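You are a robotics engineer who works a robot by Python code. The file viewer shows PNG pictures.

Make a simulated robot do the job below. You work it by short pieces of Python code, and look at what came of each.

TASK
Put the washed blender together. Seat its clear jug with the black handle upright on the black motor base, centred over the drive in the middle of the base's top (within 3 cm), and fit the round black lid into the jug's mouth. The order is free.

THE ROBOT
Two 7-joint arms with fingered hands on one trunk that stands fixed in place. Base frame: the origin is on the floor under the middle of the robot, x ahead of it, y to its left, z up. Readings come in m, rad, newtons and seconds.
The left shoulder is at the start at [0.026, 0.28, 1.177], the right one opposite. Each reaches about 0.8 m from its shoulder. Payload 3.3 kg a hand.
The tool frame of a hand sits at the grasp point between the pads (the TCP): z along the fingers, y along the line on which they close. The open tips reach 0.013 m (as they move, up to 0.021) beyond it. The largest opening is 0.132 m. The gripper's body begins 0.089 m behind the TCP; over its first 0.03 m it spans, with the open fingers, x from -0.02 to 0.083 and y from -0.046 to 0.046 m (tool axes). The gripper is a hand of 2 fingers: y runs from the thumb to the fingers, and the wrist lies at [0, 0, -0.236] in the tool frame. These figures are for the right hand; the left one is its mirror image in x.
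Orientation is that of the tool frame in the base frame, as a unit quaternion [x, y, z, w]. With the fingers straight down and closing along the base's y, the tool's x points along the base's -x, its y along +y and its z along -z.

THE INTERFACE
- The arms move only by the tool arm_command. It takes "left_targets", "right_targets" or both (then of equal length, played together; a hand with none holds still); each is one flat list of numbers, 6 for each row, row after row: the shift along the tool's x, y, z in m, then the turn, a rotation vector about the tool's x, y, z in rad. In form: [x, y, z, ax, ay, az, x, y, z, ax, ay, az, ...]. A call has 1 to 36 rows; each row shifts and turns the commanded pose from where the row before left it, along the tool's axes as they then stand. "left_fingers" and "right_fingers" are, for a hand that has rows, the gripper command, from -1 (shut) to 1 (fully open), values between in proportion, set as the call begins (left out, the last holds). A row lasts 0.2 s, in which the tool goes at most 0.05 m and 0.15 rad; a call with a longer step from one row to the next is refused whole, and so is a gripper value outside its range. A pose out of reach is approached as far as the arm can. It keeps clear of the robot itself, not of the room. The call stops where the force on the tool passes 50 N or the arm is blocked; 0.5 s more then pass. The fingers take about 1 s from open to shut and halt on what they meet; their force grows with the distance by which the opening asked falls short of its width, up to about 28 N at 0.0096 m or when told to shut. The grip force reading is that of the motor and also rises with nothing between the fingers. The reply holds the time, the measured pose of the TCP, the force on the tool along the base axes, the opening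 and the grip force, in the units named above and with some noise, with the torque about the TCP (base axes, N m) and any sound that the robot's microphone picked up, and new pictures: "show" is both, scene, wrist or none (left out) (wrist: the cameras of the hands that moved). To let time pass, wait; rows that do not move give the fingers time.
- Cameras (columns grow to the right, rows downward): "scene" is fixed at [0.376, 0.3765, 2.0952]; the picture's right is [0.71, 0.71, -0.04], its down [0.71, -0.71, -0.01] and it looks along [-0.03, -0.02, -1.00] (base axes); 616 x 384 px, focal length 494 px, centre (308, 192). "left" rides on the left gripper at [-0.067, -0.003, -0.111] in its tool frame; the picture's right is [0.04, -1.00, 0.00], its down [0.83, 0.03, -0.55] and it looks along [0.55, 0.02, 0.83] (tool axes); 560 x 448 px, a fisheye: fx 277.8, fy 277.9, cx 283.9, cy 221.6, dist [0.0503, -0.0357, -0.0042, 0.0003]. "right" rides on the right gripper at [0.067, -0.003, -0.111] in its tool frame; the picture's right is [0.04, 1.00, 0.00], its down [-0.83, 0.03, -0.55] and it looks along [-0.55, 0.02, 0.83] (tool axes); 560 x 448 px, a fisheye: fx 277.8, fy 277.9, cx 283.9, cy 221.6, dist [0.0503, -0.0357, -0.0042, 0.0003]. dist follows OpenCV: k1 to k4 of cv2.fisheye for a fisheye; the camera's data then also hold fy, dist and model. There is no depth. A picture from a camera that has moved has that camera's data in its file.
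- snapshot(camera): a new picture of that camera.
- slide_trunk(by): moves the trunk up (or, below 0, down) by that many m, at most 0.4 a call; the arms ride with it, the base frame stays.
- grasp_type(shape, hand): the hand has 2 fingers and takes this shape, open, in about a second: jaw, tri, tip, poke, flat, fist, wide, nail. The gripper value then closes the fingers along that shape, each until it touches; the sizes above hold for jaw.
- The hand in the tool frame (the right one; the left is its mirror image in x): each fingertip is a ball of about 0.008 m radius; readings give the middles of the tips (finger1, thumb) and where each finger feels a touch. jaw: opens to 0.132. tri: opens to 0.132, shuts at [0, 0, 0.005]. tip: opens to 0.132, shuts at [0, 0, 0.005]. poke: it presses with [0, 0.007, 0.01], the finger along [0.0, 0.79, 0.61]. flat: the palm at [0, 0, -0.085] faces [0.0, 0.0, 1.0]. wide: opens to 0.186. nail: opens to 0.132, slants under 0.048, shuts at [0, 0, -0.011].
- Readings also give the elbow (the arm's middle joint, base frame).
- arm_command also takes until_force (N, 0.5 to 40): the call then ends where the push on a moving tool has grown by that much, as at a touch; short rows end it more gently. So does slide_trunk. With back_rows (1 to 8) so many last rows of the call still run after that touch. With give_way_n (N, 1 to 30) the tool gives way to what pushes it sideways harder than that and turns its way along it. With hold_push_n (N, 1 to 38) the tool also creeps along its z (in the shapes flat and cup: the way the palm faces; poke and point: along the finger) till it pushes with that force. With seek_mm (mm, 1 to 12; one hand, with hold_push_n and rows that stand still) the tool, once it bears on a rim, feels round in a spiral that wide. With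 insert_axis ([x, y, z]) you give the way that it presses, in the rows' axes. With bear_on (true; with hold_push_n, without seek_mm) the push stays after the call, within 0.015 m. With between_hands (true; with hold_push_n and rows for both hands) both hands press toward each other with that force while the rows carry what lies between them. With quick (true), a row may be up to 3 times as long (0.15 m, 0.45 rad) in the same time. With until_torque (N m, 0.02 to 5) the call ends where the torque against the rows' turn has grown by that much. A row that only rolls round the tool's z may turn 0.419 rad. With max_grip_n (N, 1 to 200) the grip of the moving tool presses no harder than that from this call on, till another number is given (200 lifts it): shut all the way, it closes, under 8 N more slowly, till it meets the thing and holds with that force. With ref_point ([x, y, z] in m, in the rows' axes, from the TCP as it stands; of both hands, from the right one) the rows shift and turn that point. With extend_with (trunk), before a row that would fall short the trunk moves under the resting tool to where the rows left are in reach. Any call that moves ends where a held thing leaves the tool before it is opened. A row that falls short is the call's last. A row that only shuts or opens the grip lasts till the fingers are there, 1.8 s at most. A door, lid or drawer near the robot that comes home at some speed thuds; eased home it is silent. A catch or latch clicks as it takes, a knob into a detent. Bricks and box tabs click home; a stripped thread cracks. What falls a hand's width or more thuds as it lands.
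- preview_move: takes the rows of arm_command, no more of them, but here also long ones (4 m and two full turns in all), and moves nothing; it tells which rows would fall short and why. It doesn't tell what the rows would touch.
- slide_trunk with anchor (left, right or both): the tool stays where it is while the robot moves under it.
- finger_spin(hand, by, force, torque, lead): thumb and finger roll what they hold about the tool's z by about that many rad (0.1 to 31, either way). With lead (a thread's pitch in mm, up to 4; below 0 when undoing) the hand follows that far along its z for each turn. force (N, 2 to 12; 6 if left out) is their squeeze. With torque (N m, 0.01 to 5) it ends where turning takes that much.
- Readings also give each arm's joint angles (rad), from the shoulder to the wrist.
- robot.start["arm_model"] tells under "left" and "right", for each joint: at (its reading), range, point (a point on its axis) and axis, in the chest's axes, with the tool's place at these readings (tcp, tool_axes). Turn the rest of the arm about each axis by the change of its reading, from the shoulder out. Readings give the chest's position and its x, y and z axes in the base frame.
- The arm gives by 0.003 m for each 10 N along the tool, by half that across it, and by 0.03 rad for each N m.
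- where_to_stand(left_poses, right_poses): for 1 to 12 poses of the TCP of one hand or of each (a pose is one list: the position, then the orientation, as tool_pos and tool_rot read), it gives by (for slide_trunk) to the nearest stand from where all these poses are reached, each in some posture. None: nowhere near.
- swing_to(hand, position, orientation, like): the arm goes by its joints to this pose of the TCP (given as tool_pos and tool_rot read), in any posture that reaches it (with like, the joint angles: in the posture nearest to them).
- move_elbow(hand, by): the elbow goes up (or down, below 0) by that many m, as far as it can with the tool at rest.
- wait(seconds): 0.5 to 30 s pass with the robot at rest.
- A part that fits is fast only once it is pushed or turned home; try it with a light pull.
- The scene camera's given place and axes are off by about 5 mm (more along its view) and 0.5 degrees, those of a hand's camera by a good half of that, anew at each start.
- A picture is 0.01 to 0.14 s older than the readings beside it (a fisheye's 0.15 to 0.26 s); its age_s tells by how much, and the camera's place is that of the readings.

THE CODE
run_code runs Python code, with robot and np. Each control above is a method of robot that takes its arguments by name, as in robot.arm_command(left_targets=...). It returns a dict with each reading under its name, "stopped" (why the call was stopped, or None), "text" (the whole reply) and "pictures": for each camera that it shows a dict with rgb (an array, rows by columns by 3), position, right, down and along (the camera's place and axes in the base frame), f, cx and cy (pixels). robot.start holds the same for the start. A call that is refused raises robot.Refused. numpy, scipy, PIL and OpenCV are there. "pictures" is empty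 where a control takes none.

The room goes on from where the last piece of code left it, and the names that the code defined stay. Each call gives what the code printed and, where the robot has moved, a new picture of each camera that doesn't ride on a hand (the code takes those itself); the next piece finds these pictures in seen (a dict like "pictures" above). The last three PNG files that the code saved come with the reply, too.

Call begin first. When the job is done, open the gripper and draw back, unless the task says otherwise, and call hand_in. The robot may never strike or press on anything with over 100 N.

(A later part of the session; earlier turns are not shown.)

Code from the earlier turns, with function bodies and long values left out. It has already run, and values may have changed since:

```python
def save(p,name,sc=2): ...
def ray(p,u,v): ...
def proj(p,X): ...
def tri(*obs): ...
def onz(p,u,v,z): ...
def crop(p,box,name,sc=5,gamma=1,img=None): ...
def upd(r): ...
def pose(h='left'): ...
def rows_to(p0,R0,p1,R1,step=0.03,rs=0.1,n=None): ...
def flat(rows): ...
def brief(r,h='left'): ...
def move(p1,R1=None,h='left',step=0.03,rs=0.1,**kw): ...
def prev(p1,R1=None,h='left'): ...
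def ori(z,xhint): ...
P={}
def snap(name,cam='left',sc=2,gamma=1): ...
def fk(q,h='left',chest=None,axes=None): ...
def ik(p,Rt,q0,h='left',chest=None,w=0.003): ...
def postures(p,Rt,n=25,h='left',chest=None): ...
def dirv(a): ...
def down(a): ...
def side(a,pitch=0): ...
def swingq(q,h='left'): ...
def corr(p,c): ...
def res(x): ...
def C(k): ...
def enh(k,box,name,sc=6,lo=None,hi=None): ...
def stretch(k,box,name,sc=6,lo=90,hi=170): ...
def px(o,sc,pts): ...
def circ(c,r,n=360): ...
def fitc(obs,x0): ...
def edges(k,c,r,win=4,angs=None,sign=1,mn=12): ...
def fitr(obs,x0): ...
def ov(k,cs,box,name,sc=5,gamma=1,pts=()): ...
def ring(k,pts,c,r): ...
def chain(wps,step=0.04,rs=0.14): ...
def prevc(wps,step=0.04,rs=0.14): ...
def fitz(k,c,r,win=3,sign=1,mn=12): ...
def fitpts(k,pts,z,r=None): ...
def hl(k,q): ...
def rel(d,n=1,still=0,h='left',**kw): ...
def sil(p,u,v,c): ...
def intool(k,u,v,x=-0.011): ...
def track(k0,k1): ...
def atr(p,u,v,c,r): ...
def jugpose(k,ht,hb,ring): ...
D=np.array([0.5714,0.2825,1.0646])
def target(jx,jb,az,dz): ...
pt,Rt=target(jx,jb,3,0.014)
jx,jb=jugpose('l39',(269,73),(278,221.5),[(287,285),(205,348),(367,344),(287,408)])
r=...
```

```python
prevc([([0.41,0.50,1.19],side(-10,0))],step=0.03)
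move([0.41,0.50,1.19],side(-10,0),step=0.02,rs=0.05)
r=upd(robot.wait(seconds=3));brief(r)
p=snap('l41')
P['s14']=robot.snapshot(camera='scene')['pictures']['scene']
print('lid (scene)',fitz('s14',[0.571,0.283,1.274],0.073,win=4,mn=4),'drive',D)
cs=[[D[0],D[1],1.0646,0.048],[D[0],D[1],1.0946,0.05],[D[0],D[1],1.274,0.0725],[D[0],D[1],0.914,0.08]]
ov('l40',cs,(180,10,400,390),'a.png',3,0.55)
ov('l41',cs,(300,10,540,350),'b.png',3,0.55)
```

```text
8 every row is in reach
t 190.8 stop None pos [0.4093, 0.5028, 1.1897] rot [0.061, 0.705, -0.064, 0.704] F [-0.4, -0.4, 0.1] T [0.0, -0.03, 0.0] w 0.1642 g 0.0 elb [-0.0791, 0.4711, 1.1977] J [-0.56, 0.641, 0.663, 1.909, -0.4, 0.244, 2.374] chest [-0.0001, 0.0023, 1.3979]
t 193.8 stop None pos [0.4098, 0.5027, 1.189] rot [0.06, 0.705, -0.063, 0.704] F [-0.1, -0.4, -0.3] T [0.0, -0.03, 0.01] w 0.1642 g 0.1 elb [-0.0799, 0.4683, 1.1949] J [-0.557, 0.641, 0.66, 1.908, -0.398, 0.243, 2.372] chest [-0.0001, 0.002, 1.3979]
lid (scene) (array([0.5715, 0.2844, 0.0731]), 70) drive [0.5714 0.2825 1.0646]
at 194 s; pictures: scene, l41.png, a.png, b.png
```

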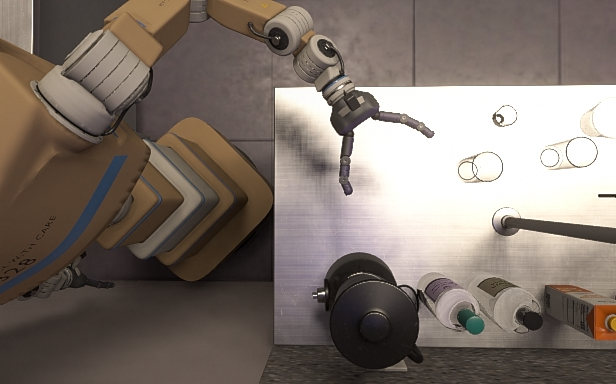

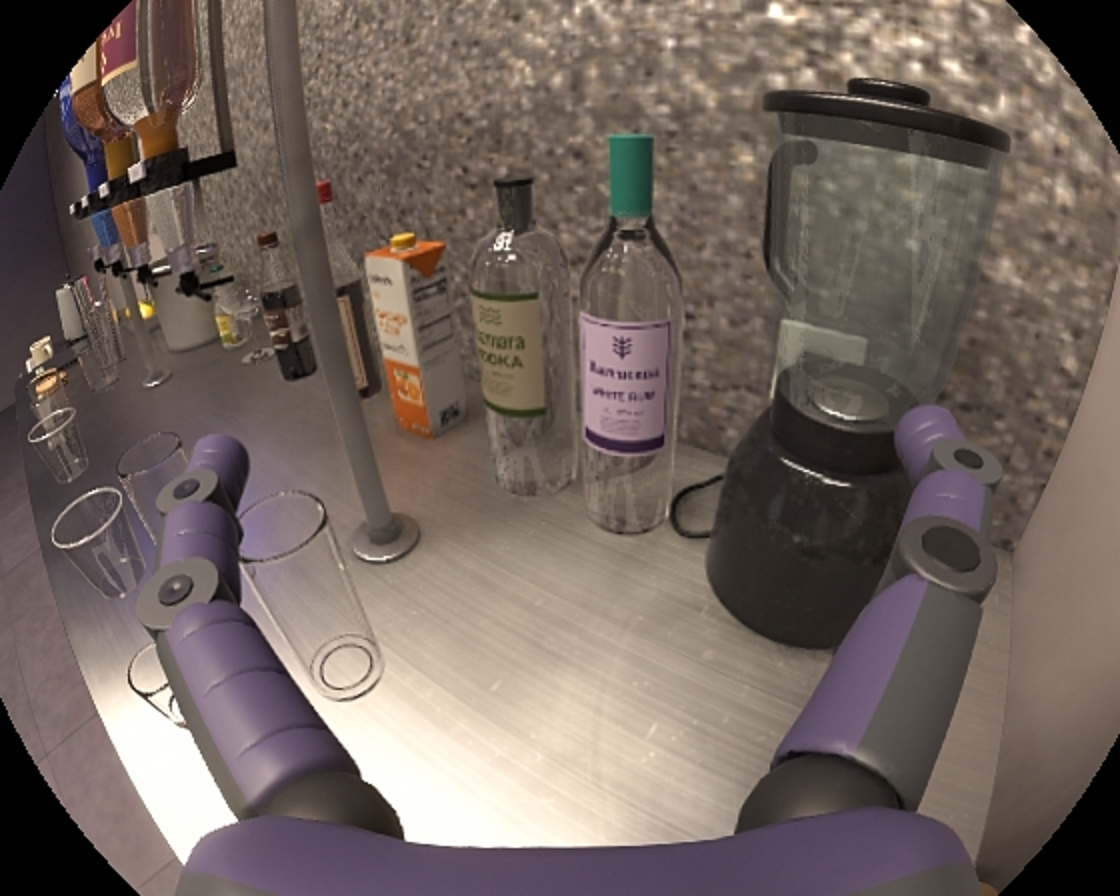

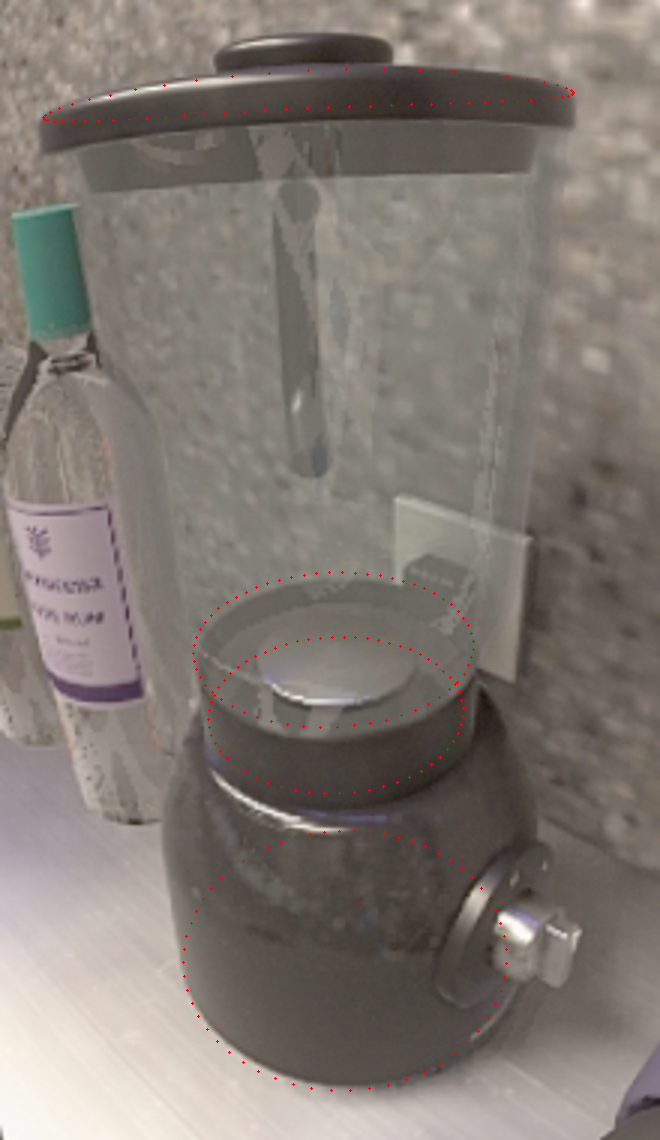

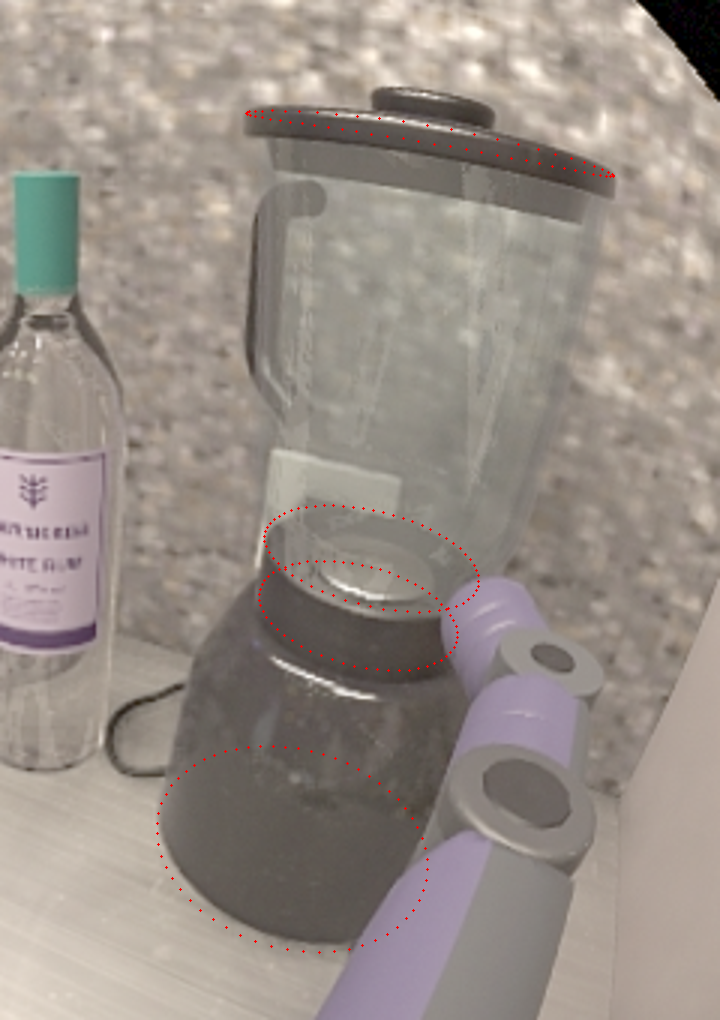

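Request:
hand_in()

```text
Handed in.
```

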